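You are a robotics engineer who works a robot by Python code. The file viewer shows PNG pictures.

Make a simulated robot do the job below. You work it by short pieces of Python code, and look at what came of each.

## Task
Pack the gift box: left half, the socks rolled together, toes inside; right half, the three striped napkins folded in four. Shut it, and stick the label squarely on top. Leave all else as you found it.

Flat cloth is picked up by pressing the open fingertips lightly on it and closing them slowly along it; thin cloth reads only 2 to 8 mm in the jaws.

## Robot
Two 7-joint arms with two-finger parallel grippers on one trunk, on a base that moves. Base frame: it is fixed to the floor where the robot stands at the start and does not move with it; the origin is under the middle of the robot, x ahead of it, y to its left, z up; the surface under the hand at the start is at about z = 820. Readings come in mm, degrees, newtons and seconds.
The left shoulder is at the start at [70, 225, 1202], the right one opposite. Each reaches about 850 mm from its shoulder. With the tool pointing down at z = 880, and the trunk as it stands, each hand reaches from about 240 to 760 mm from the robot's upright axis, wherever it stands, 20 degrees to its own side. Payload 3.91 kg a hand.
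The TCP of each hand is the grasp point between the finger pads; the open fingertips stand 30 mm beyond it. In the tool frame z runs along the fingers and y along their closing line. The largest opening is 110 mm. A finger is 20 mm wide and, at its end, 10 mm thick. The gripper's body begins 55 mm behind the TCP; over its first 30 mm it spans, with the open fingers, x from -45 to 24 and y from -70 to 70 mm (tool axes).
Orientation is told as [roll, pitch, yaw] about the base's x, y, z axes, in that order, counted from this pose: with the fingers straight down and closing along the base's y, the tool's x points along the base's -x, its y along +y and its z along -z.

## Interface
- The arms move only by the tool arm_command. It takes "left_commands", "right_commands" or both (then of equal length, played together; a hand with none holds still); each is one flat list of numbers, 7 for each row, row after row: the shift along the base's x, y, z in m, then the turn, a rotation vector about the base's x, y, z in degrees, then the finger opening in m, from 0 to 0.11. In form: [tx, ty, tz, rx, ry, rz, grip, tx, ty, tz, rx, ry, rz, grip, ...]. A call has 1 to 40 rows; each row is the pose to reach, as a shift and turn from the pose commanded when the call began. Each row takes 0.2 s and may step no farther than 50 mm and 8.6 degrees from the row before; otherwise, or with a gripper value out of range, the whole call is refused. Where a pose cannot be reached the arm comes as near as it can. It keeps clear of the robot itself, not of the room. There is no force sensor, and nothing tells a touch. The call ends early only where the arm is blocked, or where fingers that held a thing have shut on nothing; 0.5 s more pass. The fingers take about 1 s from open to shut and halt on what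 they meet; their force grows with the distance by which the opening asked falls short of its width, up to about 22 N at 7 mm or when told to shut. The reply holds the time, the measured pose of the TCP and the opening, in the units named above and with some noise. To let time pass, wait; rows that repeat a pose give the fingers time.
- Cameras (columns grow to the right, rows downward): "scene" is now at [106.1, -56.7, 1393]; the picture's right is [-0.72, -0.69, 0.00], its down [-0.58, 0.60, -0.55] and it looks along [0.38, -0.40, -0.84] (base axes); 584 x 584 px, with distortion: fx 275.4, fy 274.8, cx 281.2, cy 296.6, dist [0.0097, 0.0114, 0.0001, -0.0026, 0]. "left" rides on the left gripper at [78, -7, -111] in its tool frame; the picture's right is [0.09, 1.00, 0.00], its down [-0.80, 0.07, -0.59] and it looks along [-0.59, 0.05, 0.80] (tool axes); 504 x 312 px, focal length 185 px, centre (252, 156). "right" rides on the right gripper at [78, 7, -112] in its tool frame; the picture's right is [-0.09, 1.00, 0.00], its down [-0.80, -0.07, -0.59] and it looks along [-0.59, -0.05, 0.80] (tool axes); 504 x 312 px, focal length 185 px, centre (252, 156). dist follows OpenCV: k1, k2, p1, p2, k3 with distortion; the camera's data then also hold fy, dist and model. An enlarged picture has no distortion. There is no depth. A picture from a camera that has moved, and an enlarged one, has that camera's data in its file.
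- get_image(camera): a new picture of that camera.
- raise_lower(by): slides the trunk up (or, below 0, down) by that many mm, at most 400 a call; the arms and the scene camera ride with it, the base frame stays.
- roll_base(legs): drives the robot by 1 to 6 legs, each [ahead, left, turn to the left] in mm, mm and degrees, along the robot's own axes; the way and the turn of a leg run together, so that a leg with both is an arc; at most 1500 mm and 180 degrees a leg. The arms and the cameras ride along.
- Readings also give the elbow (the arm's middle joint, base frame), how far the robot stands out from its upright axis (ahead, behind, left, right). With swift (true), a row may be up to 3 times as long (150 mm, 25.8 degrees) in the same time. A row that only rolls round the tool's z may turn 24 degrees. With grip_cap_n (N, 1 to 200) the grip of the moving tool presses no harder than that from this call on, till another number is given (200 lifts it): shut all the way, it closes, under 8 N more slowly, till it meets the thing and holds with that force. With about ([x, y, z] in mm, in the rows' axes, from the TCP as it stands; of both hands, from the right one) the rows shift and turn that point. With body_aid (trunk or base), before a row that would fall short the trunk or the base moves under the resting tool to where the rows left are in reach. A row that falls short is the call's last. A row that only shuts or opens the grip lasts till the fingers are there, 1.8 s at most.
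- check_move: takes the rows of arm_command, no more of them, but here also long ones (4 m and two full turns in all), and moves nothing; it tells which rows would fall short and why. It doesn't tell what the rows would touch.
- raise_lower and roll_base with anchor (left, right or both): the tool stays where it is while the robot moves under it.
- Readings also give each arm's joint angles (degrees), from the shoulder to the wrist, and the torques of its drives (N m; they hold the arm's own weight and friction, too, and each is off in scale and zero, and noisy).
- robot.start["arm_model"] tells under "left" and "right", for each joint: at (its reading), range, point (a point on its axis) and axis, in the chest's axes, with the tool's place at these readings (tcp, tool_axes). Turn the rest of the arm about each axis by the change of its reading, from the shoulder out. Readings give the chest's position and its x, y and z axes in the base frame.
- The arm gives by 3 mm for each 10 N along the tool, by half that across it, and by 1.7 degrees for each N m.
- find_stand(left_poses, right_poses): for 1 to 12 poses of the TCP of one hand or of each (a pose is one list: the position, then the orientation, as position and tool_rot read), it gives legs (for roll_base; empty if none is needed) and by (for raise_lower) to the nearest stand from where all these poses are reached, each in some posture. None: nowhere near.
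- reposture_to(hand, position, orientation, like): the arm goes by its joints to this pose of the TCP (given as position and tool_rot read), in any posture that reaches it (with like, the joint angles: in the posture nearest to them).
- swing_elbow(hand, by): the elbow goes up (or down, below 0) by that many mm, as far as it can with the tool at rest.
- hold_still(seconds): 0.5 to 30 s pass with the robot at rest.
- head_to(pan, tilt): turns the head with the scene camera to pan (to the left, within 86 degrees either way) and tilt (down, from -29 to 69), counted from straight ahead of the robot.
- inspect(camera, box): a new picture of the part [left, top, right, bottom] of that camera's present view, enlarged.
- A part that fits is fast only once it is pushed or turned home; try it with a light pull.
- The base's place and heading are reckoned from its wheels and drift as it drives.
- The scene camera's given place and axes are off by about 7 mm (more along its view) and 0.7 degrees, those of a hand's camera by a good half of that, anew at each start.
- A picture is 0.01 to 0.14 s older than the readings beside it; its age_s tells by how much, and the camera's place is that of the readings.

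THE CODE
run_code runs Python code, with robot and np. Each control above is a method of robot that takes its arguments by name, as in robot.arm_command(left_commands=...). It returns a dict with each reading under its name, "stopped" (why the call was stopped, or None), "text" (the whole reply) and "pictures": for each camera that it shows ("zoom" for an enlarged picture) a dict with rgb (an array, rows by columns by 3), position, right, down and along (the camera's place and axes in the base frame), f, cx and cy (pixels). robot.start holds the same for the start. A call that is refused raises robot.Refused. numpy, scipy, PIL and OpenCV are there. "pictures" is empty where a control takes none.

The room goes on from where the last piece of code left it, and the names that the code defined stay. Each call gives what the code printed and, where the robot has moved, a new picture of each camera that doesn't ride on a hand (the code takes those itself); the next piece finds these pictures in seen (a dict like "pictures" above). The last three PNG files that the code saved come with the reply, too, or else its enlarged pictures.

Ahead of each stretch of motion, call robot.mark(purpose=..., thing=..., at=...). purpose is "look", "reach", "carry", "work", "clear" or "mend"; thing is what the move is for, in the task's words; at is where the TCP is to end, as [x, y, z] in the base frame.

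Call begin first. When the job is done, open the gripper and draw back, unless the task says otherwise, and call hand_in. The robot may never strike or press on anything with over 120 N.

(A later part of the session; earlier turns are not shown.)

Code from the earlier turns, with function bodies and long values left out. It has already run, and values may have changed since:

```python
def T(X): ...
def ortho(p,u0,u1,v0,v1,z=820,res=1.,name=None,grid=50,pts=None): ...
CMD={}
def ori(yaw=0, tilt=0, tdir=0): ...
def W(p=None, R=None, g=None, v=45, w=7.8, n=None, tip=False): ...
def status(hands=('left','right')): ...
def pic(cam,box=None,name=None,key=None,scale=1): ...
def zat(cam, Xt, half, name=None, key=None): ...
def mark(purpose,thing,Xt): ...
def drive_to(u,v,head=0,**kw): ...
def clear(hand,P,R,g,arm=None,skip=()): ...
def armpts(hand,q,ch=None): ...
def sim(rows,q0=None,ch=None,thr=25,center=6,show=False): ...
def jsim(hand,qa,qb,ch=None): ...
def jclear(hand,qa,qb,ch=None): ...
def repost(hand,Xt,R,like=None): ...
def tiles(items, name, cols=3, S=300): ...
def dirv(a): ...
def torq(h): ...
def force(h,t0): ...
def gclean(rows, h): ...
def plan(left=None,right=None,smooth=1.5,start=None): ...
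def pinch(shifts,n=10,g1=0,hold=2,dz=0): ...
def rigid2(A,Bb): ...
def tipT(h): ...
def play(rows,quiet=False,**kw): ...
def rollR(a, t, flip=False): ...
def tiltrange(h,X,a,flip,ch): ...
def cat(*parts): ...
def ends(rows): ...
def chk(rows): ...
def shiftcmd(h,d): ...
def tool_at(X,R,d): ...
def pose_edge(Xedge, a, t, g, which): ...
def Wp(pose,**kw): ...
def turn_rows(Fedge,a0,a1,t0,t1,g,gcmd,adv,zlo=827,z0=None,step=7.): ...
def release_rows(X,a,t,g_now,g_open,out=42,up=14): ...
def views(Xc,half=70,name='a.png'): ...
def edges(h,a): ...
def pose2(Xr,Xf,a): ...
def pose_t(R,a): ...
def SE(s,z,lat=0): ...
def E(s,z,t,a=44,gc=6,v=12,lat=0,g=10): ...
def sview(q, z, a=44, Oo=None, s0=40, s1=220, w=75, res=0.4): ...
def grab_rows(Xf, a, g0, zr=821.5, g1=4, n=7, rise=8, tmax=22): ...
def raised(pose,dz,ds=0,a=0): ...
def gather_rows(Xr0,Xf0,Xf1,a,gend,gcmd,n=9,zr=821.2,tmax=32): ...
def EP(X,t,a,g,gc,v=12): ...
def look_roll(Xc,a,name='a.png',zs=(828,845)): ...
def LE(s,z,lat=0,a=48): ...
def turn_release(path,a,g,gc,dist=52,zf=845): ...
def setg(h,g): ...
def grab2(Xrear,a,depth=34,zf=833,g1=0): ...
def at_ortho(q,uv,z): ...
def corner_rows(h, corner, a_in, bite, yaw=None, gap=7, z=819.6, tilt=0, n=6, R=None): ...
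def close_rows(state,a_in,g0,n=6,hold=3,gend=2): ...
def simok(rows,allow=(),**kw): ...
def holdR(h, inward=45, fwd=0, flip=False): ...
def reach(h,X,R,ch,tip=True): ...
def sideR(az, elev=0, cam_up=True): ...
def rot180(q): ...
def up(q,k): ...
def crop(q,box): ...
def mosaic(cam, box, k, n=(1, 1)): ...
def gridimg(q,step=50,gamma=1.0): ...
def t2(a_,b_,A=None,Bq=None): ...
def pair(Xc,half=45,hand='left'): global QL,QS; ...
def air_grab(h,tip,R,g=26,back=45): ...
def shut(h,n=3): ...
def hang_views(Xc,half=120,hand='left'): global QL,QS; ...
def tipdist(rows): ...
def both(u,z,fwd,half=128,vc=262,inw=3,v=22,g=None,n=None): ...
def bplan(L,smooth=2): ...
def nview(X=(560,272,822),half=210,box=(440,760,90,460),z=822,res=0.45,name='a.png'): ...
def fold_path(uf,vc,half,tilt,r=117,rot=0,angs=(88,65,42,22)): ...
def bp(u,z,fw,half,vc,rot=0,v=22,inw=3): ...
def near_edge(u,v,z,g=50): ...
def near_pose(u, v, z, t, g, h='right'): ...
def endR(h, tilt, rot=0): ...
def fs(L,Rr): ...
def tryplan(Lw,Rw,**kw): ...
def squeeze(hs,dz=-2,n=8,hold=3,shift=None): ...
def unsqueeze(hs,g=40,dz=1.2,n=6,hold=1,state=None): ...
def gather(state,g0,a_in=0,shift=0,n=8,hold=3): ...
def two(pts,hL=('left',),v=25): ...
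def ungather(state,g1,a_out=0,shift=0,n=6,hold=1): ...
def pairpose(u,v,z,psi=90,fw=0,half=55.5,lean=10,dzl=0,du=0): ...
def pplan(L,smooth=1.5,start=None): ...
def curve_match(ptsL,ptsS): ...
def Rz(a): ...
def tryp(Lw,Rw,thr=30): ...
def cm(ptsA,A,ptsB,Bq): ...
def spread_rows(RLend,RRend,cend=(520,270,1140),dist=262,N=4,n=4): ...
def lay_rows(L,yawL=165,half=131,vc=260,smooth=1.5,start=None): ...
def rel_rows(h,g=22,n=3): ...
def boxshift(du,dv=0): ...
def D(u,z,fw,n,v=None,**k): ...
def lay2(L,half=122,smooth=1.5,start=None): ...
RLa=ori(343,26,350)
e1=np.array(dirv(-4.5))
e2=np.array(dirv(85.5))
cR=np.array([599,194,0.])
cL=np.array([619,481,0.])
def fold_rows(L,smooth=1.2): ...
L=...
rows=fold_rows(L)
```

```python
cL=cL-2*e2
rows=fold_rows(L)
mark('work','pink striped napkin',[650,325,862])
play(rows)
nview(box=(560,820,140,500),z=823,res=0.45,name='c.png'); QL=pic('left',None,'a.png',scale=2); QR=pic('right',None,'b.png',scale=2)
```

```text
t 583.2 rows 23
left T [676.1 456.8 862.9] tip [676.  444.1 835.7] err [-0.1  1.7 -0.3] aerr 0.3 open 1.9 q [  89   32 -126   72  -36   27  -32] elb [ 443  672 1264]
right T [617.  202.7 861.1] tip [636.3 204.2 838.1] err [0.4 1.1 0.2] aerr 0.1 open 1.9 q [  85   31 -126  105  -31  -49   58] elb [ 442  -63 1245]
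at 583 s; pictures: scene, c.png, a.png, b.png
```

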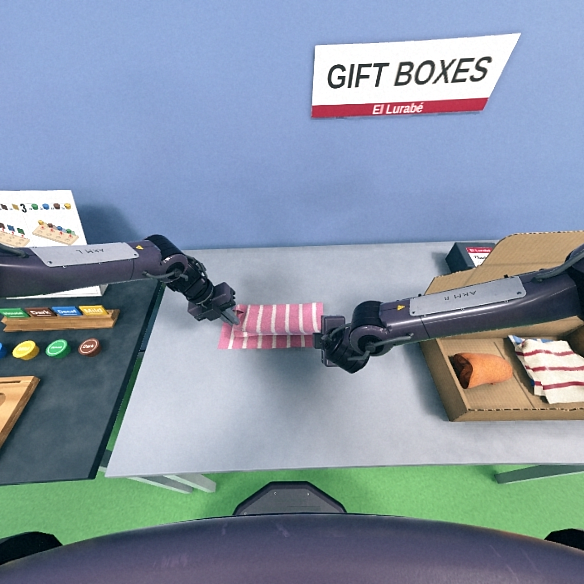

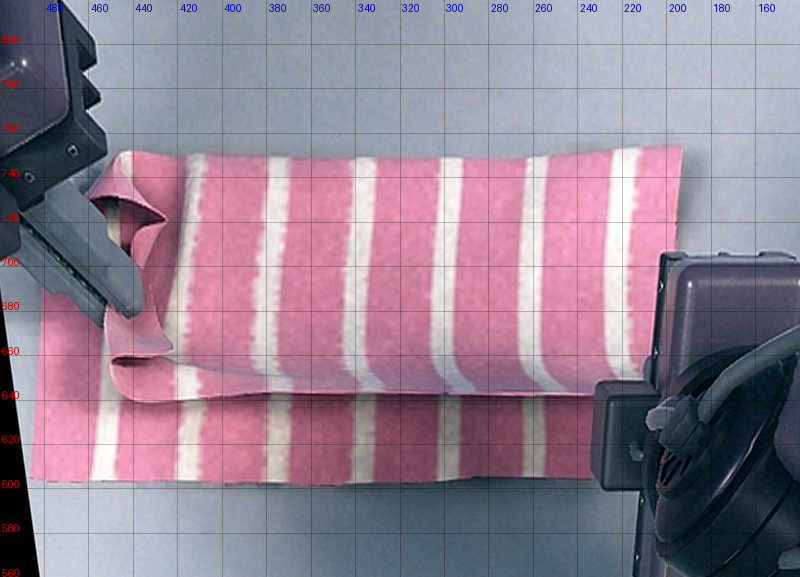

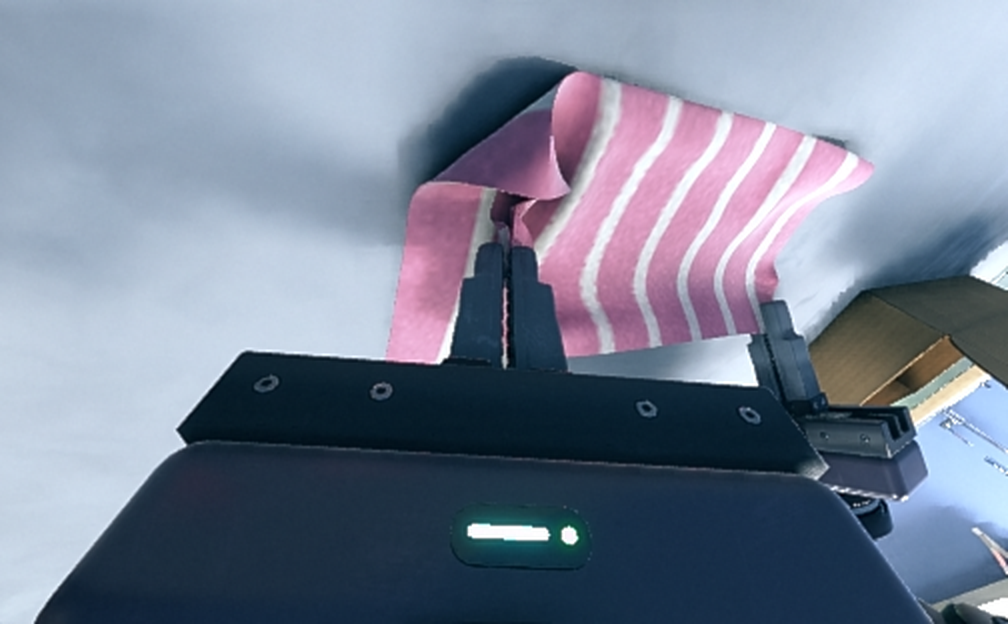

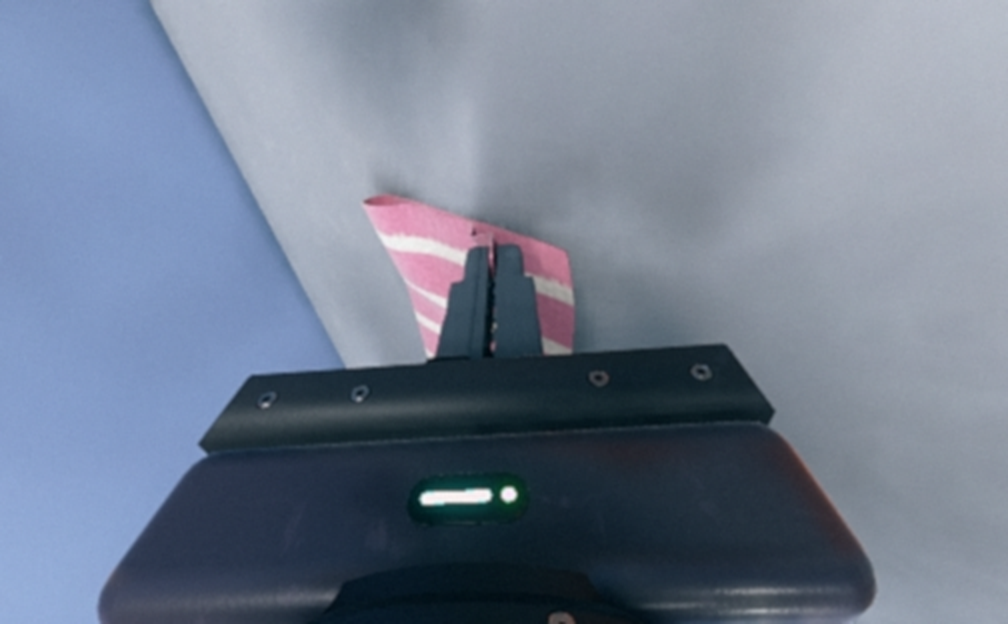

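```python
Lw=[W([655,447,834],ori(186,18,270),0,tip=True,n=4)]
Rw=[W([633,206,836],None,0,tip=True,n=4)]
rows=plan(Lw,Rw,smooth=0.8); simok(rows); print(tipdist(rows))
mark('work','pink striped napkin',[635,327,861])
play(rows)
nview(box=(560,820,140,500),z=823,res=0.45,name='c.png'); QL=pic('left',[170,10,350,190],'a.png'); zat('scene',[690,450,830],80,'b.png');
```

```text
left rows 5 ikerr 0.0 qmin [  83   32 -121   71  -52   14  -40] qmax [  87   34 -111   75  -41   25  -35] 
   near {('finger', 'table'): (13, 4)}
right rows 5 ikerr 0.0 qmin [  73   33 -123  105  -29  -53   42] qmax [  82   38 -112  105  -29  -50   53] 
   near {('finger', 'table'): (11, 3)}
[242, 242, 242, 242, 242]
t 584.7 rows 5
left T [654.9 458.4 861.7] tip [654.9 449.  833.2] err [-0.1  2.1 -0.8] aerr 0.2 open 2.2 q [  91   33 -124   78  -42   19  -33] elb [ 441  675 1269]
right T [613.7 206.2 859. ] tip [632.9 207.7 836. ] err [-0.   1.7  0.1] aerr 0.1 open 1.9 q [  85   30 -126  106  -31  -50   58] elb [ 442  -62 1242]
at 585 s; pictures: scene, c.png, a.png, b.png
```

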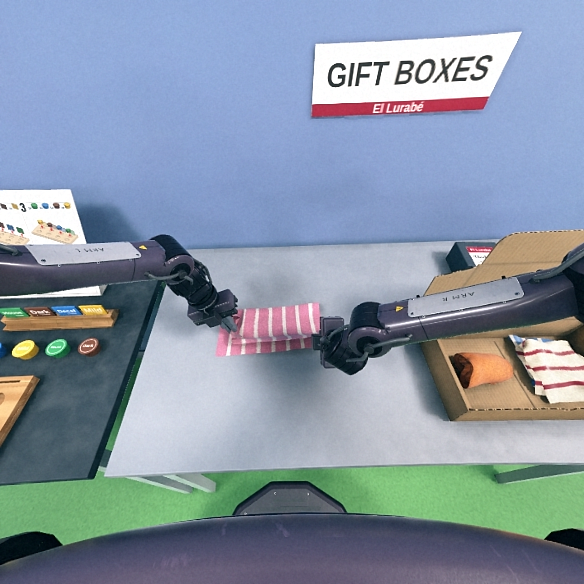

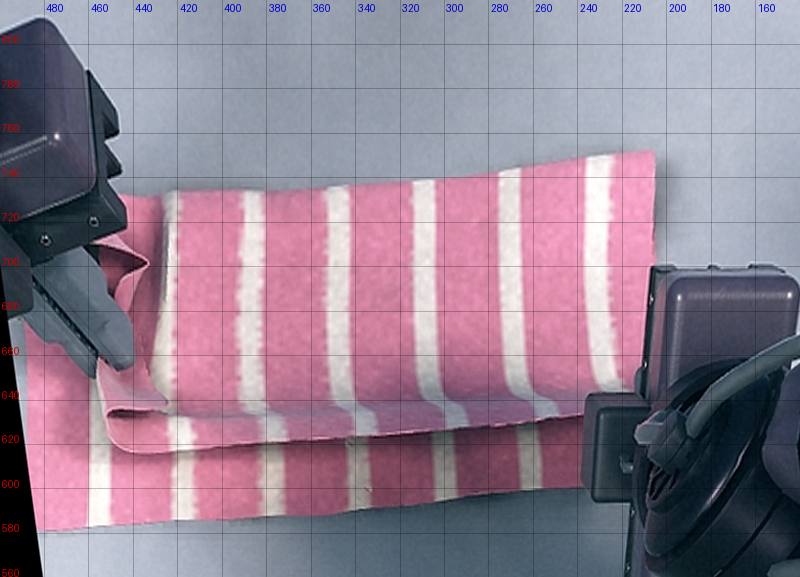

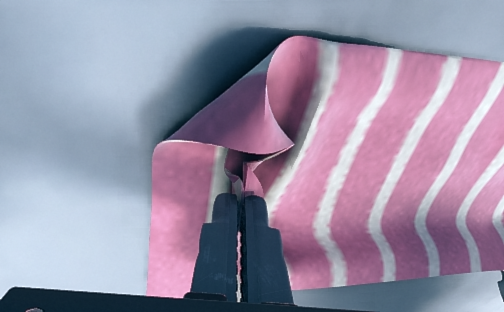

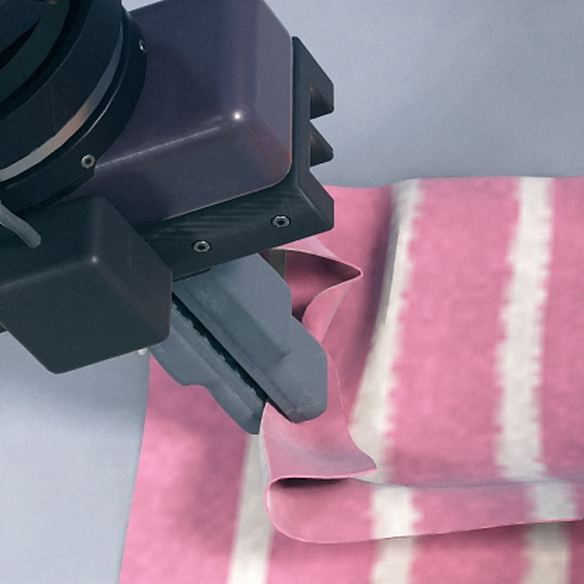

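```python
r1={h:rel_rows(h) for h in ('left','right')}
e=ends(r1)
tl=T(e['left'][0]+30*e['left'][1][:,2]); tr=T(e['right'][0]+30*e['right'][1][:,2]); print(tl,tr)
Lw=[W(tl+[-6,22,6],tip=True,n=3),W(tl+[-10,48,25],tip=True,n=2),W([660,500,900],ori(184,5,250),30,tip=True,n=3)]
Rw=[W(tr+[-22,0,4],tip=True,n=3),W(tr+[-38,0,28],holdR('right',3,30),tip=True,n=2),W([590,215,905],ori(75,10,0),30,tip=True,n=3)]
r2=plan(Lw,Rw,start=e); rows=cat(r1,r2); simok(rows)
mark('clear','pink striped napkin',[625,357,932])
play(rows,grip_cap_n=200)
nview(box=(550,810,160,520),z=823,res=0.45,name='c.png'); QL=pic('left',[170,10,400,190],'a.png'); zat('scene',[670,450,830],90,'b.png');
```

```text
[656.05 437.54 837.07] [640.66 206.   842.43]
left rows 14 ikerr 0.0 qmin [  82   33 -120   75  -70   10  -45] qmax [  92   42 -104   80  -46   17  -35] 
   near {('finger', 'table'): (11, 0)}
right rows 14 ikerr 0.0 qmin [  66   29 -122  100  -78  -55   41] qmax [ 85  41 -88 110 -30 -16  85] 
   near {('finger', 'table'): (9, 2)}
t 588.6 rows 14
left T [660.4 505.4 929.8] tip [659.4 502.9 899.9] err [-0.5  3.  -0.1] aerr 0.2 open 29.1 q [ 102   31 -128   81  -58   19  -35] elb [ 442  668 1323]
right T [584.6 215.7 935. ] tip [589.8 215.6 905.5] err [-0.2  0.7  0.5] aerr 0.2 open 29.4 q [  89   28 -104  101  -73  -13   87] elb [ 451  -49 1270]
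at 589 s; pictures: scene, c.png, a.png, b.png
```

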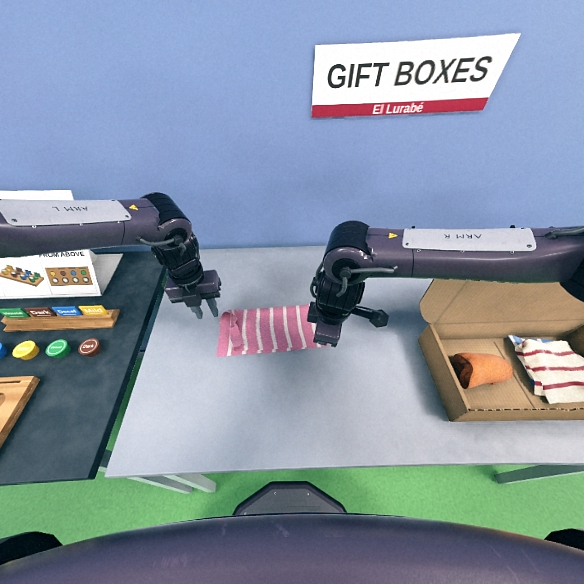

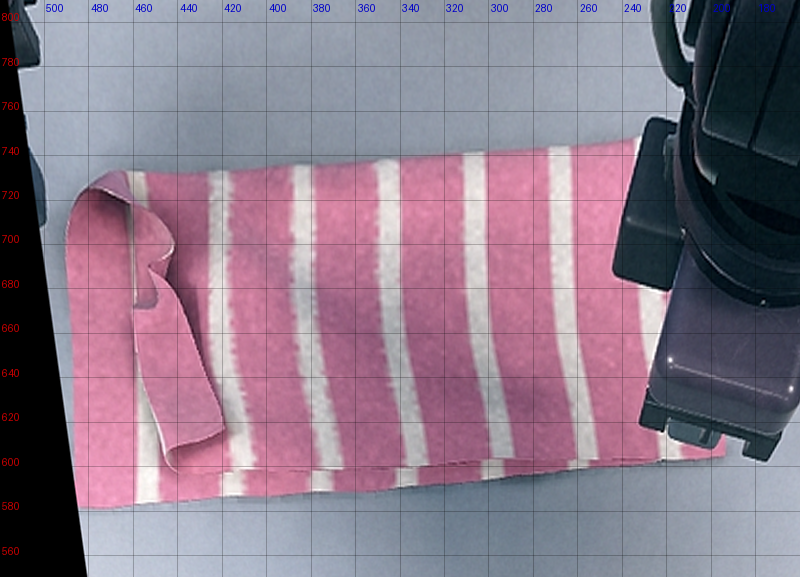

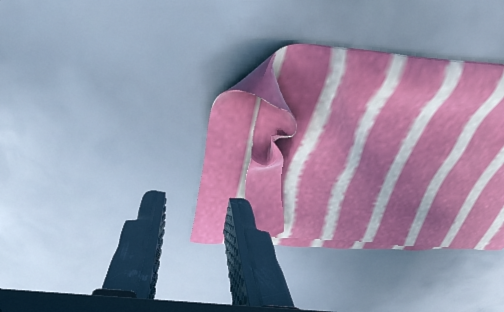

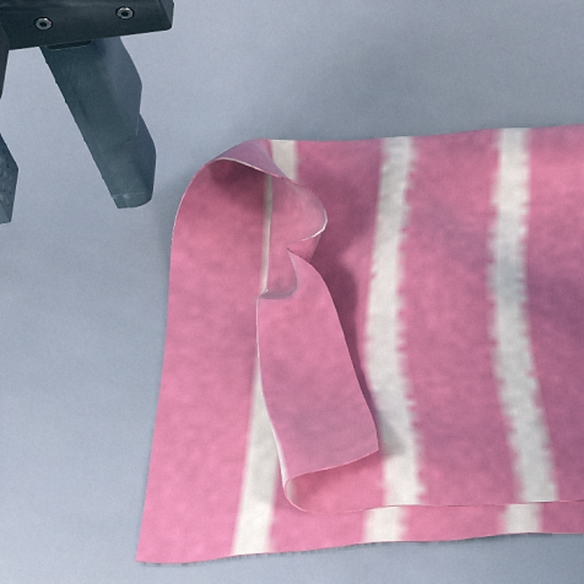

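```python
QS=zat('scene',[670,450,830],90); QL=pic('left',[170,10,400,190])
print('corner',t2((284,238),(379,451),QL,QS)); print('kink',t2((296,132),(327,222),QL,QS)); print('k2',t2((274,140),(289,248),QL,QS))
cm([(282,160),(282,190),(283,215)],QL,[(289,248),(315,270),(340,330),(360,390),(379,451)],QS)
cm([(215,98),(235,91),(262,96),(285,110)],QL,[(175,210),(190,180),(218,158),(260,163),(300,185),(322,205)],QS);
```

```text
corner (array([608.2, 416.7, 837.3]), [0.3, 0.3])
kink (array([688.2, 438.1, 839.8]), [0.3, 0.3])
k2 (array([680.7, 449.4, 837. ]), [0.5, 0.5])
(282, 160) (array([670.4, 441.2, 841. ]), [0.0, 0.0])
(282, 190) (array([644.7, 429.1, 830.2]), [0.0, 0.0])
(283, 215) (array([625.2, 422.1, 831.9]), [0.0, 0.0])
(215, 98) (array([698.8, 489.2, 831.9]), [0.8, 0.8])
(235, 91) (array([705.6, 481. , 841.4]), [0.0, 0.0])
(262, 96) (array([706.4, 467.4, 848.1]), [0.1, 0.1])
(285, 110) (array([700.9, 451.3, 845.8]), [0.0, 0.0])
at 589 s; pictures: 1074_zoom.png, 1075_zoom.png
```

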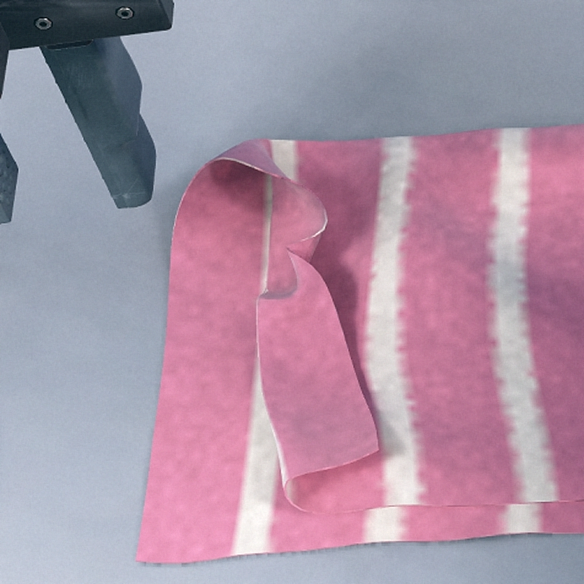

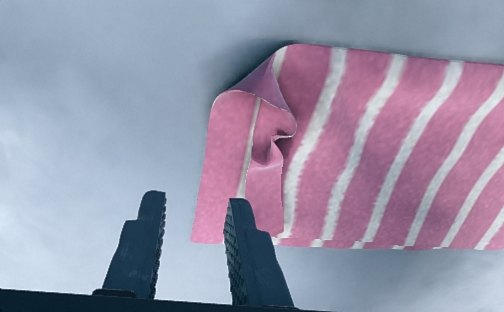

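```python
Lw=[W([655,440,885],ori(235,0,0),48,tip=True),W([652,398,855],ori(272,0,0),50,tip=True),W([652,398,828.5],tip=True,v=15)]
Rw=[W([625,245,870],ori(72,5,0),20,tip=True,n=6),W([640,255,845],ori(70,3,0),20,tip=True,n=5),W([640,255,821.8],tip=True,v=12)]
r1=plan(Lw,Rw,smooth=0.9); e=ends(r1)
r2=plan([W([655,455,828.5],tip=True,v=13),W([657,503,830],tip=True,v=14),W([657,520,870],tip=True,v=25)],None,smooth=0.8,start=e)
rows=cat(r1,r2); simok(rows,allow=('table',))
mark('mend','pink striped napkin',[657,503,860])
play(rows)
nview(box=(550,810,160,520),z=823,res=0.45,name='c.png'); QL=pic('left',None,'a.png',scale=2); zat('scene',[670,450,830],90,'b.png');
```

```text
left rows 26 ikerr 0.0 qmin [  83   16 -123   67  -70    2  -32] qmax [  99   34 -110   79  -61   17   56] 
   near {('finger', 'table'): (10, 14)}
right rows 26 ikerr 0.0 qmin [  81   11 -111   68  -71  -12   78] qmax [  91   27 -106  100  -65   -1   86] 
   near {('finger', 'table'): (3, 25)}
t 594.8 rows 26
left T [657.  522.  899.7] tip [656.9 521.9 869.7] err [-0.   2.  -0.3] aerr 0.2 open 50.2 q [  89   35 -111   77  -69    4   46] elb [ 437  681 1269]
right T [638.8 256.  852.5] tip [640.3 256.  822.5] err [0.4 1.  0.7] aerr 0.2 open 19.5 q [  81   11 -108   69  -67   -4   78] elb [ 471   36 1225]
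at 595 s; pictures: scene, c.png, a.png, b.png
```

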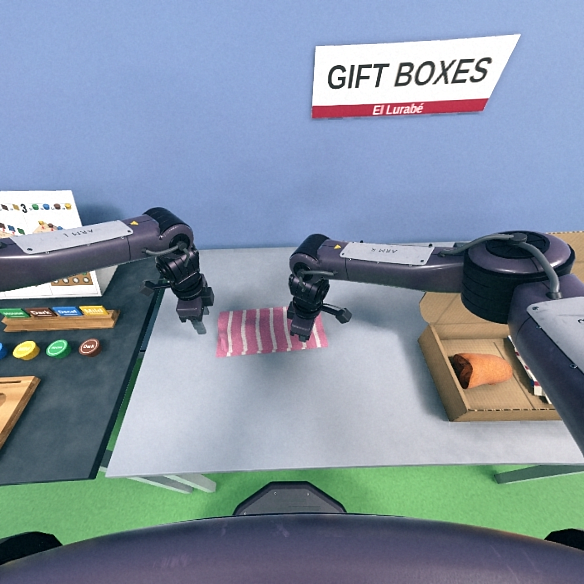

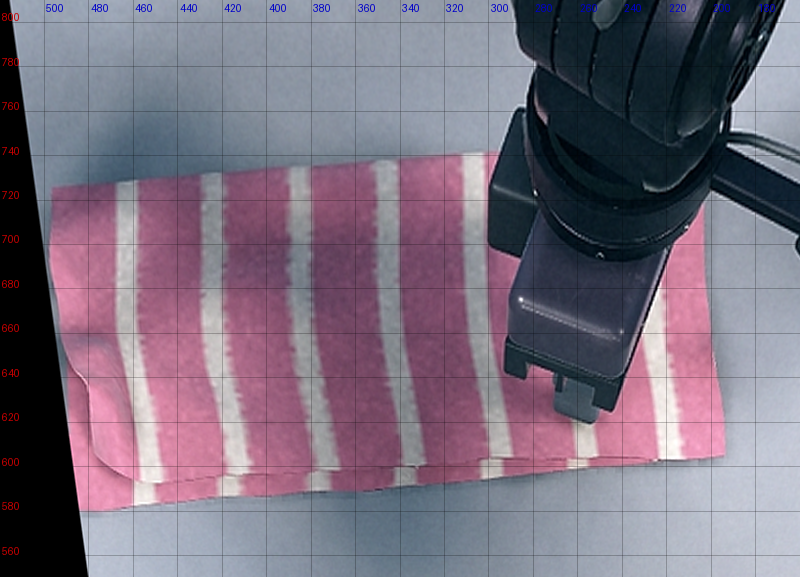

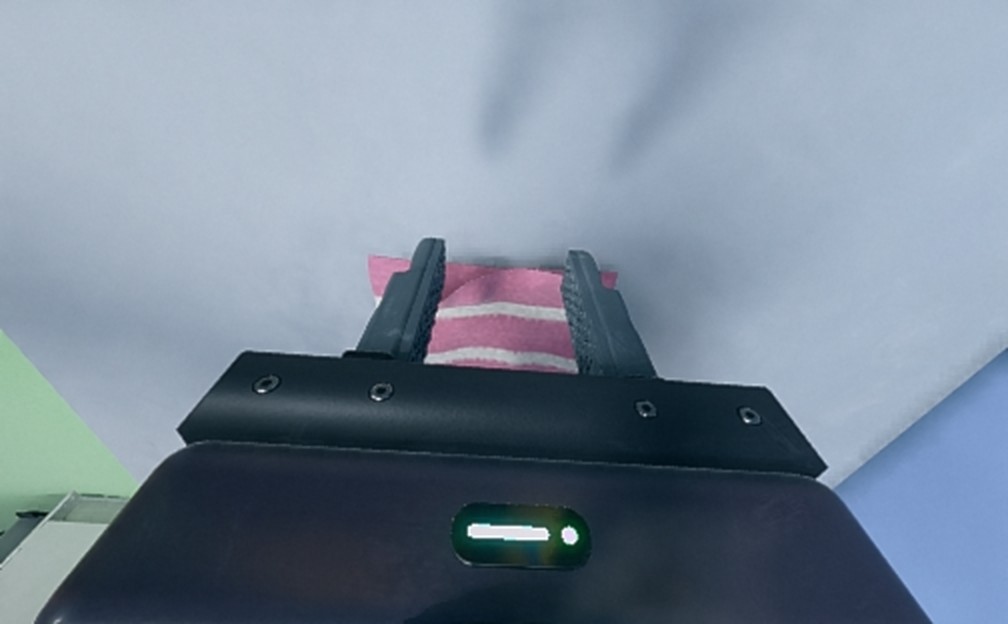

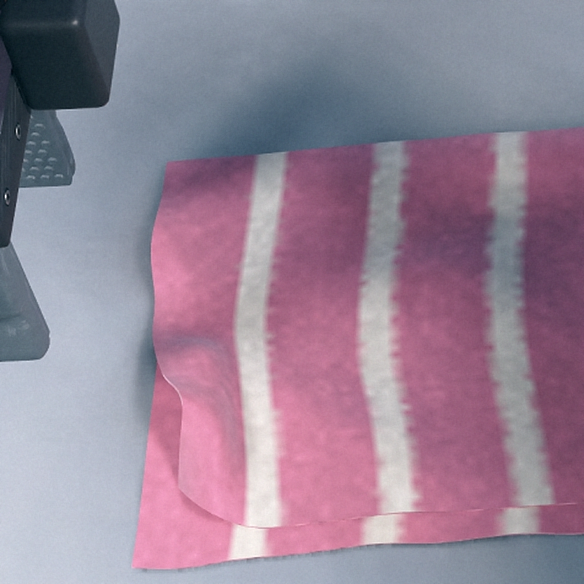

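```python
def midplan(near,far,az,leanF,leanN):
    Lw=[W([far[0]-20,far[1]+95,890],ori(230,0,0),38,tip=True),W([far[0],far[1],860],ori(180+az,leanF,180+az),38,tip=True),W([far[0],far[1],842],tip=True,n=3),W([far[0],far[1],821],tip=True,n=3)]
    Rw=[W([640,256,850],tip=True,n=2),W([615,300,872],ori(35,6,0),38,tip=True,n=5),W([near[0],near[1],850],ori(az,leanN,az),38,tip=True,n=4),W([near[0],near[1],820.2],tip=True,n=3),W(None,n=3)]
    return plan(Lw,Rw,smooth=1.0)
for lf,ln in ((8,10),(4,13)):
    rows=midplan((607.5,341),(718,348),4,lf,ln)
    try: simok(rows,allow=('table',)); print('OK',lf,ln,tipdist(rows)); break
    except Exception as ex: print(ex)
print([round(T(r[0]+30*r[1][:,2])[2]) for r in rows['left']],[round(T(r[0]+30*r[1][:,2])[2]) for r in rows['right']])
```

```text
left rows 23 ikerr 26.0 qmin [  81  -15 -145   22  -69    5  -34] qmax [  92   32 -112   75  -49   52   43] 
   near {('finger', 'table'): (2, 22)}
right rows 23 ikerr 0.0 qmin [  68    5 -108   68  -72  -27   78] qmax [ 85  12 -92  78 -67  -2 153] 
   near {('finger', 'table'): (0, 19)}
23 left hand would fall short: row 12, 13, 14, 15, 16, 17, 18, 19, 20, 21, 22, 23 (row 12: the arm would meet the other arm; short by 7.0 mm and 3.0 degrees; another posture of the arm reaches the last pose; with body_aid the robot looks for a place from which the rows are in reach)
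right hand would fall short: row 13 (row 13: the arm would meet the other arm; short by 6.0 mm and 4.0 degrees; another posture of the arm reaches the last pose; with body_aid the robot looks for a place from which the rows are in reach)
reach
left rows 23 ikerr 0.6 qmin [  78  -16 -145   19  -69    5  -39] qmax [  92   32 -112   75  -58   45   43] 
   near {('finger', 'table'): (2, 19)}
right rows 23 ikerr 0.0 qmin [  66    6 -108   68  -72  -33   78] qmax [ 85  12 -90  79 -67  -2 154] 
   near {('finger', 'table'): (0, 22)}
23 left hand would fall short: row 13 (row 13: the arm would meet the other arm; short by 6.0 mm and 2.0 degrees; another posture of the arm reaches the last pose; with body_aid the robot looks for a place from which the rows are in reach)
right hand would fall short: row 13 (row 13: the arm would meet the other arm; short by 8.0 mm and 5.0 degrees; another posture of the arm reaches the last pose; with body_aid the robot looks for a place from which the rows are in reach)
reach
[872, 875, 879, 883, 886, 889, 885, 880, 875, 870, 866, 861, 856, 852, 848, 843, 837, 831, 824, 821, 821, 821, 821] [824, 829, 834, 840, 845, 850, 853, 857, 861, 864, 868, 871, 867, 862, 857, 852, 843, 834, 824, 820, 820, 820, 820]
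at 595 s; pictures: scene
```

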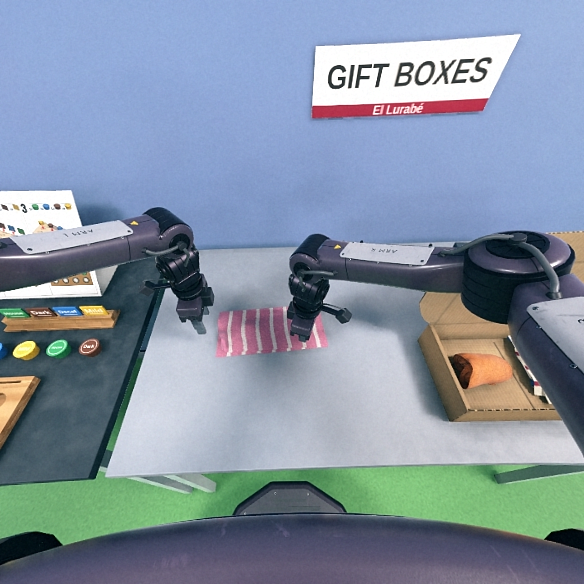

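```python
du_=70; dv_=20
Lw=[W([655,430,885],ori(230,0,0),38,tip=True,n=6),W([718-du_,348-dv_,865],ori(184,8,184),38,tip=True,n=8)]
Rw=[W([632,258,850],tip=True,n=2),W([560,280,872],ori(35,8,0),38,tip=True,n=5),W([607.5-du_,341-dv_,858],ori(4,10,4),38,tip=True,n=5)]
rows=plan(Lw,Rw,smooth=1.0); simok(rows,allow=('table',)); print(tipdist(rows))
mark('reach','pink striped napkin',[663,345,890])
play(rows)
drive_to(106.6+du_,301+dv_,-0.4)
status()
QR=pic('right'); ortho(QR,560,680,180,510,z=821,res=0.35,name='b.png',grid=20); QL=pic('left'); ortho(QL,660,780,180,510,z=828,res=0.35,name='a.png',grid=20);
```

```text
left rows 20 ikerr 0.0 qmin [  89   -1 -120   52  -70    4  -30] qmax [  93   33 -111   77  -67   24   43] 
   near {}
right rows 20 ikerr 0.0 qmin [  78   12 -108   69  -75  -23   78] qmax [  86   17 -101   96  -67   -3  167] 
   near {('finger', 'table'): (5, 0)}
[262, 247, 231, 216, 200, 185, 169, 155, 141, 129, 118, 110, 104, 101, 101, 101, 103, 106, 109, 111]
t 599.7 rows 20
left T [651.9 330.3 894.1] tip [647.6 329.8 864.4] err [-0.3  2.  -0.6] aerr 0.3 open 38.1 q [  92    0 -124   58  -64   26  -25] elb [ 480  509 1278]
right T [532.7 321.1 887.1] tip [537.8 321.6 857.5] err [ 0.4  0.5 -0.4] aerr 0.3 open 37.5 q [  79   11 -101   94  -75  -22  168] elb [ 470   39 1215]
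base [180.7 322.4   0. ] -0.3 None [660.0, 260.0, 290.0, 320.0]
left T [721.3 351.4 894.2] tip [717.1 350.9 864.5] err [0. 0. 0.] aerr 0.0 open 38.1 q [  92    0 -124   58  -65   26  -25] elb [ 549  531 1278]
right T [601.9 342.4 887.1] tip [607.  342.9 857.5] err [0. 0. 0.] aerr 0.0 open 37.5 q [  79   11 -101   94  -75  -22  168] elb [ 539   60 1215]
at 601 s; pictures: scene, b.png, a.png
```

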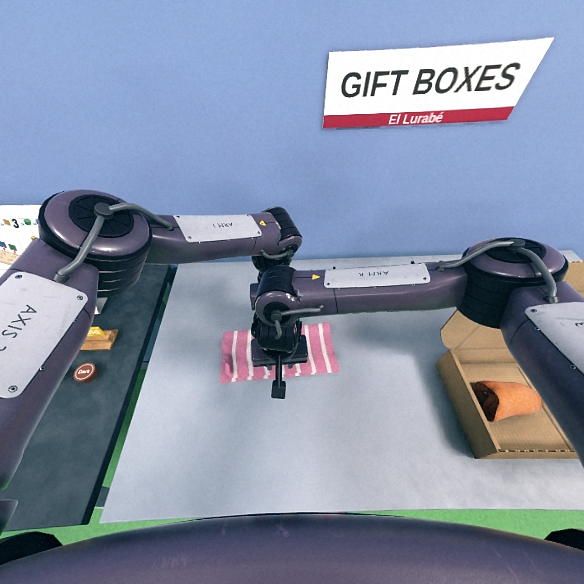

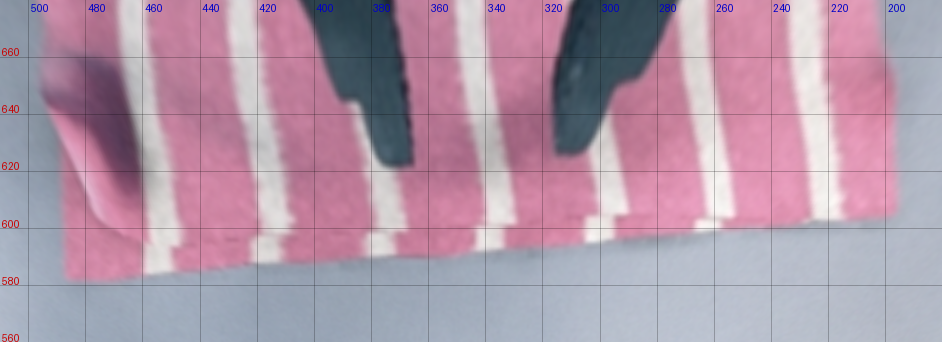

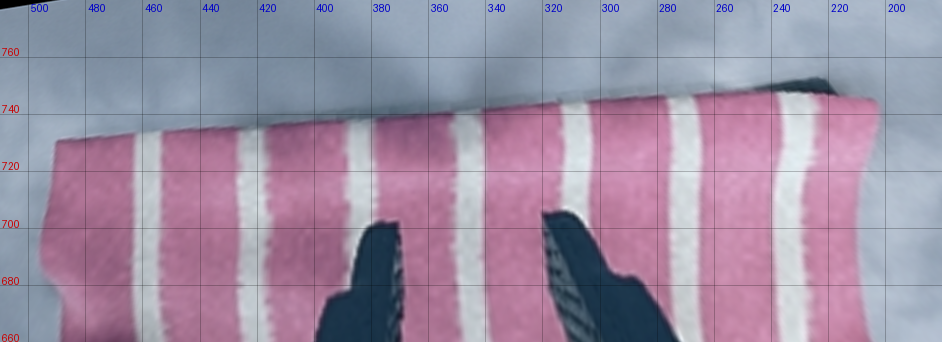

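```python
Lw=[W([720,347.5,845],ori(184,8,184),tip=True,n=3),W([720,347.5,821],tip=True,n=3)]
Rw=[W([607.5,341.5,820.2],ori(4,10,4),tip=True,n=3),W(None,n=3)]
rows=plan(Lw,Rw,smooth=0.6); simok(rows,allow=('table',))
mark('reach','pink striped napkin',[663,345,851])
play(rows)
QR=pic('right',[170,60,340,165],'b.png'); QL=pic('left',[150,60,360,180],'a.png')
```

```text
left rows 7 ikerr 0.0 qmin [  82   -4 -123   43  -69   21  -34] qmax [  90   -1 -119   54  -66   26  -27] 
   near {('finger', 'table'): (2, 6)}
right rows 7 ikerr 0.0 qmin [  68   11 -101   89  -75  -31  160] qmax [ 77  12 -96  93 -74 -23 166] 
   near {('finger', 'table'): (0, 3)}
t 603.1 rows 7
left T [724.4 347.4 852.8] tip [720.2 346.9 823.1] err [ 0.2 -0.4  2.1] aerr 0.3 open 38.1 q [  86   -4 -127   49  -62   27  -27] elb [ 546  510 1247]
right T [602.2 341.2 852.3] tip [607.3 341.6 822.7] err [-0.1  0.   2.6] aerr 0.2 open 37.5 q [  75   10 -104   90  -71  -24  164] elb [ 535   63 1197]
at 603 s; pictures: scene, b.png, a.png
```

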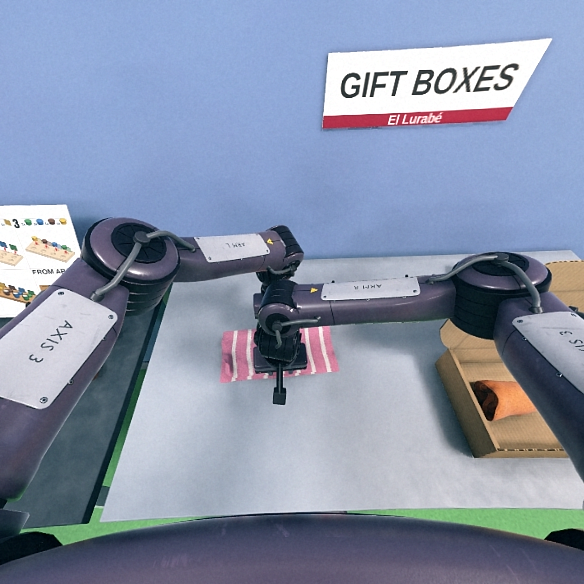

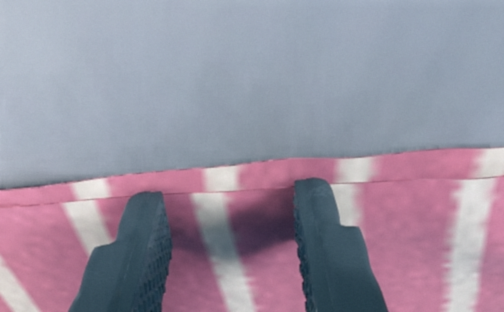

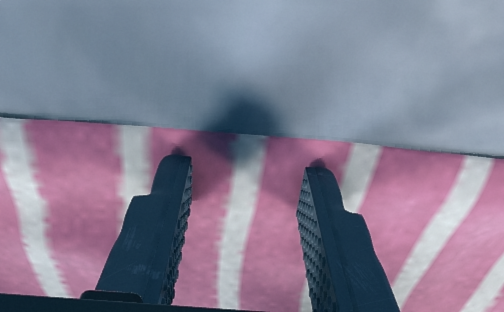

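```python
Rw=[W([607,341.5,826],tip=True,n=1),W([604.3,341.3,826],tip=True,n=1),W([604.3,341.3,820],tip=True,n=2)]
r1=plan(None,Rw,smooth=0.3); e=ends(r1)
r2={'left':gather(CMD['left'],38,n=9,hold=2),'right':gather(e['right'],38,n=9,hold=2)}
rows=cat(r1,r2); simok(rows,allow=('table',))
mark('reach','pink striped napkin',[662,345,851])
play(rows,grip_cap_n=22); setg('left',0); setg('right',0)
QR=pic('right'); ortho(QR,560,680,180,510,z=821,res=0.35,name='b.png',grid=20); QL=pic('left',[150,60,360,180],'a.png'); pic('right',[200,80,305,145],'c.png');
```

```text
right rows 16 ikerr 0.0 qmin [  67   11 -101   89  -76  -32  160] qmax [ 73  12 -95  90 -72 -26 163] 
   near {('finger', 'table'): (0, 4)}
left rows 16 ikerr 0.0 qmin [  81   -5 -125   41  -71   19  -37] qmax [  84   -5 -116   45  -64   26  -30] 
   near {('finger', 'table'): (2, 15)}
t 608.4 rows 16
right T [599.7 341.1 852.2] tip [604.9 341.5 822.7] err [0.6 0.1 2.7] aerr 0.2 open 2.5 q [  75   10 -104   91  -71  -25  165] elb [ 534   63 1195]
left T [724.7 347.1 852.7] tip [720.6 346.8 823. ] err [ 0.5 -0.7  2. ] aerr 0.4 open 0.0 q [  86   -4 -127   49  -62   27  -27] elb [ 546  510 1248]
at 608 s; pictures: scene, b.png, a.png, c.png
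```

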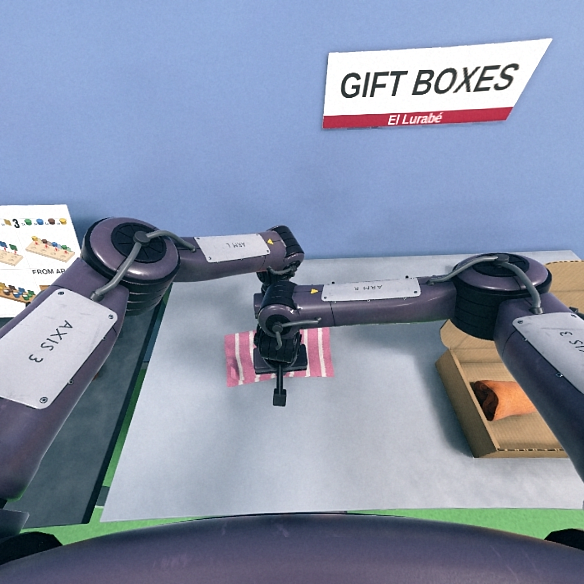

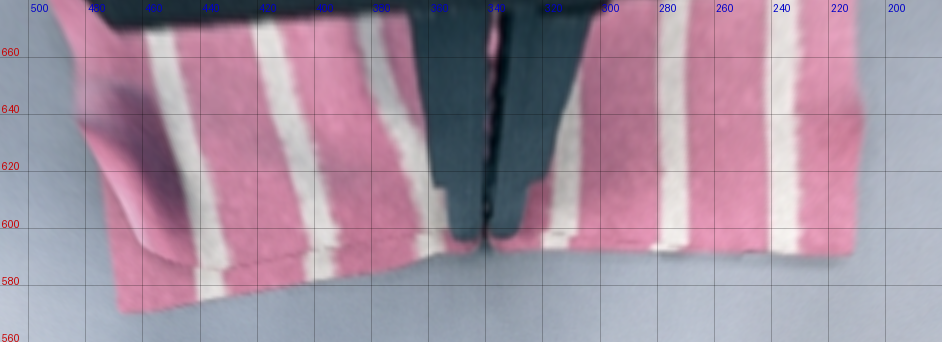

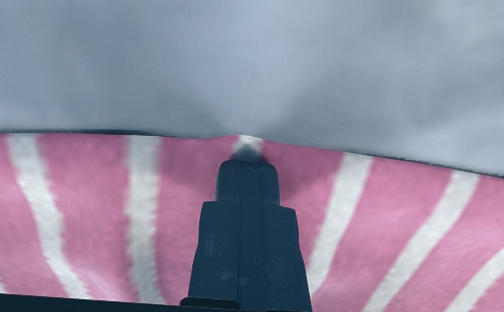

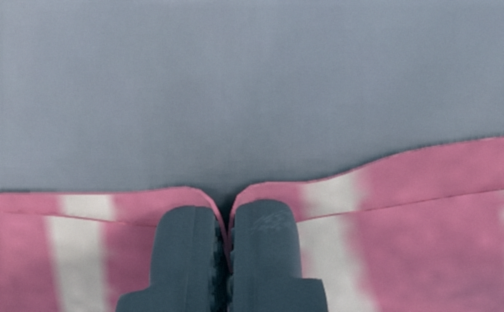

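```python
Rw=[W([603.5,341.3,838],None,0,tip=True,n=3),W(None,n=7)]
Lw=[W([720,347.5,832],None,0,tip=True,n=2),W([711,347,838],None,42,tip=True,n=4),W(None,n=1),W([709,347,820.3],tip=True,n=3)]
r1=plan(Lw,Rw,smooth=0.4); simok(r1,allow=('table',))
mark('mend','pink striped napkin',[713,347,850])
play(r1)
QL=pic('left',[150,60,360,180],'a.png')
play({'left':gather(CMD['left'],42,n=9,hold=2)},grip_cap_n=22); setg('left',0)
QL=pic('left',[150,60,360,180],'b.png'); QR=pic('right',None,'c.png',scale=2)
```

```text
left rows 15 ikerr 0.0 qmin [  82   -5 -125   45  -70   18  -33] qmax [  85   -1 -116   50  -65   26  -30] 
   near {('finger', 'table'): (1, 14)}
right rows 15 ikerr 0.0 qmin [  72   11 -101   90  -76  -28  163] qmax [ 73  12 -97  92 -73 -27 164] 
   near {('finger', 'table'): (5, 0)}
t 611.8 rows 15
left T [713.6 346.6 852.7] tip [709.4 346.3 823. ] err [ 0.4 -0.7  2.7] aerr 0.3 open 41.5 q [  87   -2 -126   53  -62   25  -26] elb [ 547  519 1250]
right T [597.7 340.8 867.9] tip [602.9 341.1 838.3] err [-0.6 -0.1  0.4] aerr 0.3 open 2.5 q [  76   11 -102   93  -74  -24  166] elb [ 536   60 1202]
t 615.9 rows 11
left T [714.  346.9 852.7] tip [710.  346.5 823. ] err [ 0.8 -0.4  2.7] aerr 0.4 open 3.1 q [  87   -2 -125   54  -62   24  -25] elb [ 547  520 1251]
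at 616 s; pictures: scene, a.png, b.png, c.png
```

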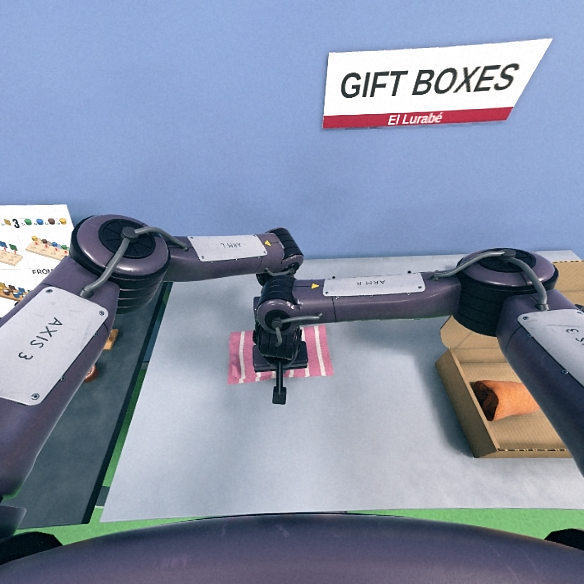

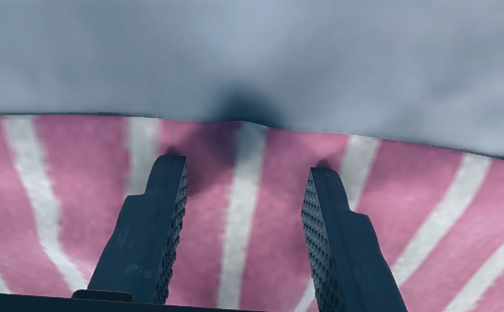

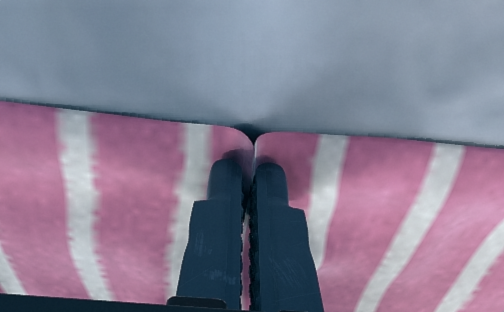

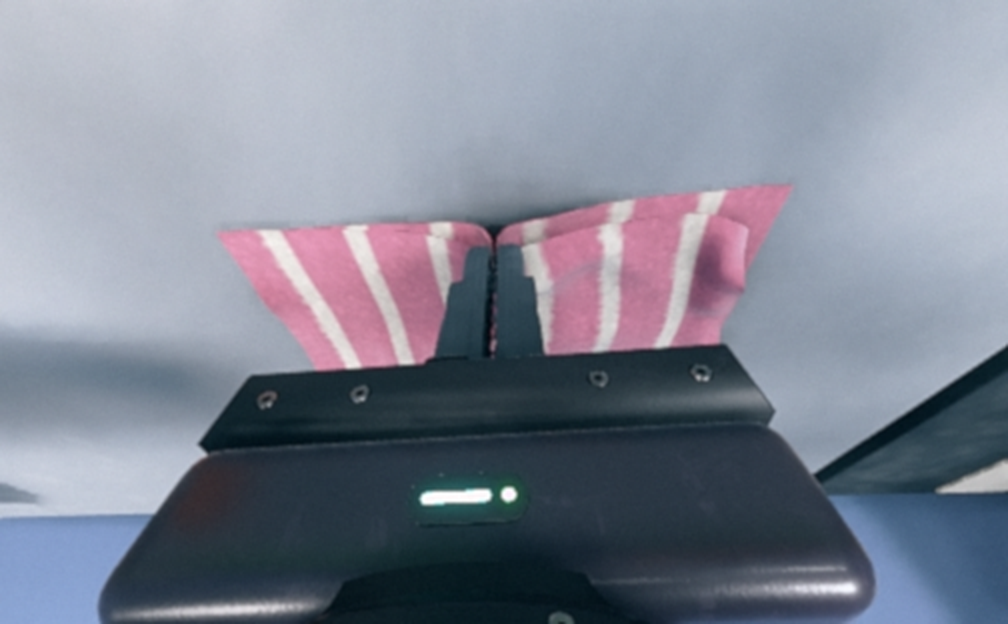

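```python
h_=53.3
L=[dict(u=656,v=344,z=866,psi=5,half=h_,n=3),dict(u=650,v=342,z=928,psi=13,half=h_,n=3),dict(u=632,v=338,z=978,psi=28,half=h_,n=3),dict(u=595,v=332,z=1012,psi=49,half=h_,n=3),dict(u=545,v=327,z=1038,psi=71,half=h_,n=3),dict(u=490,v=323,z=1052,psi=90,half=h_,n=4)]
rows=pplan(L); simok(rows,allow=('table',))
mark('carry','pink striped napkin',[410,-344,1082])
play(rows)
QS=zat('scene',[490,323,990],120,'c.png')
QL=pic('left',[150,30,360,170],'a.png'); QR=pic('right',[150,30,360,170],'b.png');
```

```text
left rows 21 ikerr 0.0 qmin [  86   -3 -123   51  -72   17  -29] qmax [ 120   36 -104  136  -65   27  103] 
   near {('finger', 'table'): (6, 0)}
right rows 21 ikerr 0.0 qmin [  75   12 -106   93  -77  -25  102] qmax [120  37 -99 137 -65  17 167] 
   near {('finger', 'table'): (21, 0)}
t 620.5 rows 21
left T [ 489.8  381.8 1081.9] tip [ 489.9  376.7 1052.3] err [-0.2  0.3  0.4] aerr 0.3 open 3.1 q [112  38 -96 137 -72  15 102] elb [ 481  715 1371]
right T [ 490.   264.6 1081.5] tip [ 490.1  269.8 1052. ] err [ 0.   0.1 -0. ] aerr 0.1 open 2.2 q [115  37 -99 137 -70  16 102] elb [ 476  -68 1380]
at 621 s; pictures: scene, c.png, a.png, b.png
```

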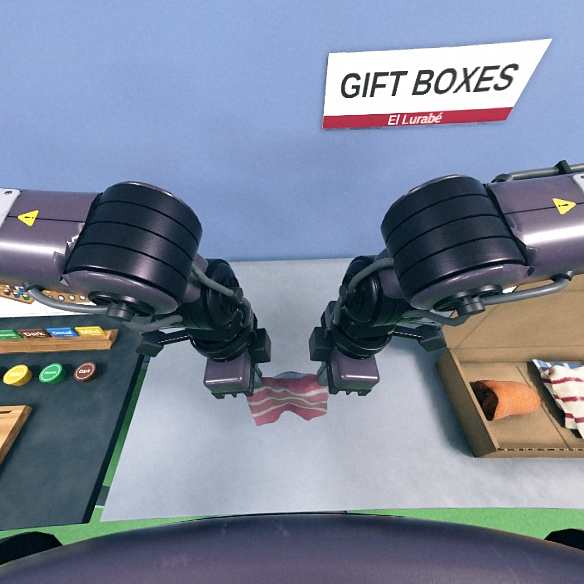

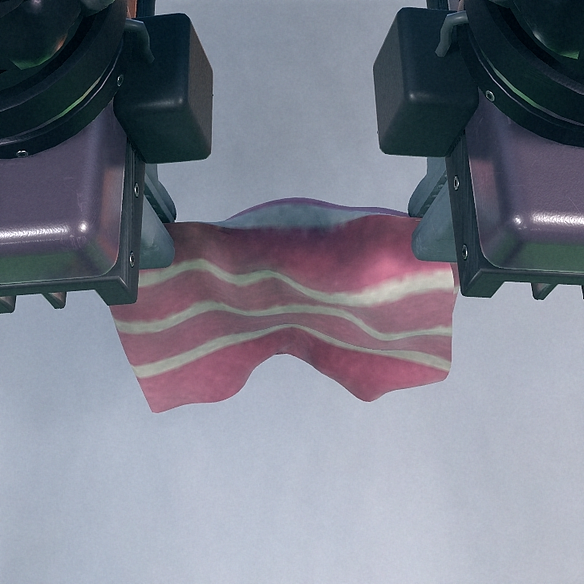

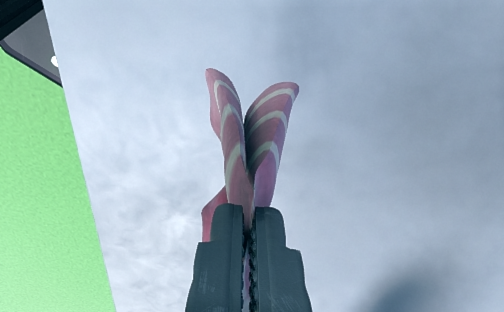

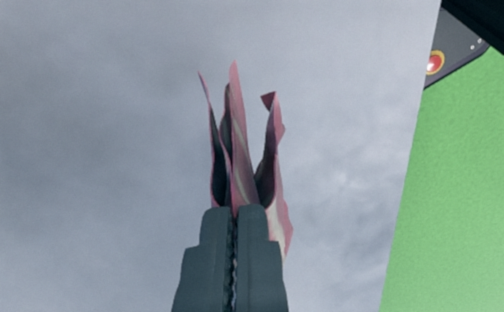

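```python
drive_to(103,-343,0)
status()
q=zat('scene',[520,-300,860],210)
ortho(q,400,660,-480,-200,z=823,res=0.4,name='b.png',grid=20)
QL=pic('left',None,'a.png',scale=1.6)
```

```text
base [ 101.7 -343.1    0. ] 0.5 None [380.0, 260.0, 460.0, 460.0]
left T [ 413.1 -277.1 1081.7] tip [ 413.2 -282.3 1052.2] err [0. 0. 0.] aerr 0.0 open 3.1 q [112  38 -96 137 -72  16 102] elb [ 401   55 1371]
right T [ 414.7 -394.3 1081.5] tip [ 414.7 -389.1 1052. ] err [0. 0. 0.] aerr 0.0 open 2.2 q [115  37 -99 137 -70  16 102] elb [ 405 -729 1380]
at 627 s; pictures: scene, b.png, a.png
```

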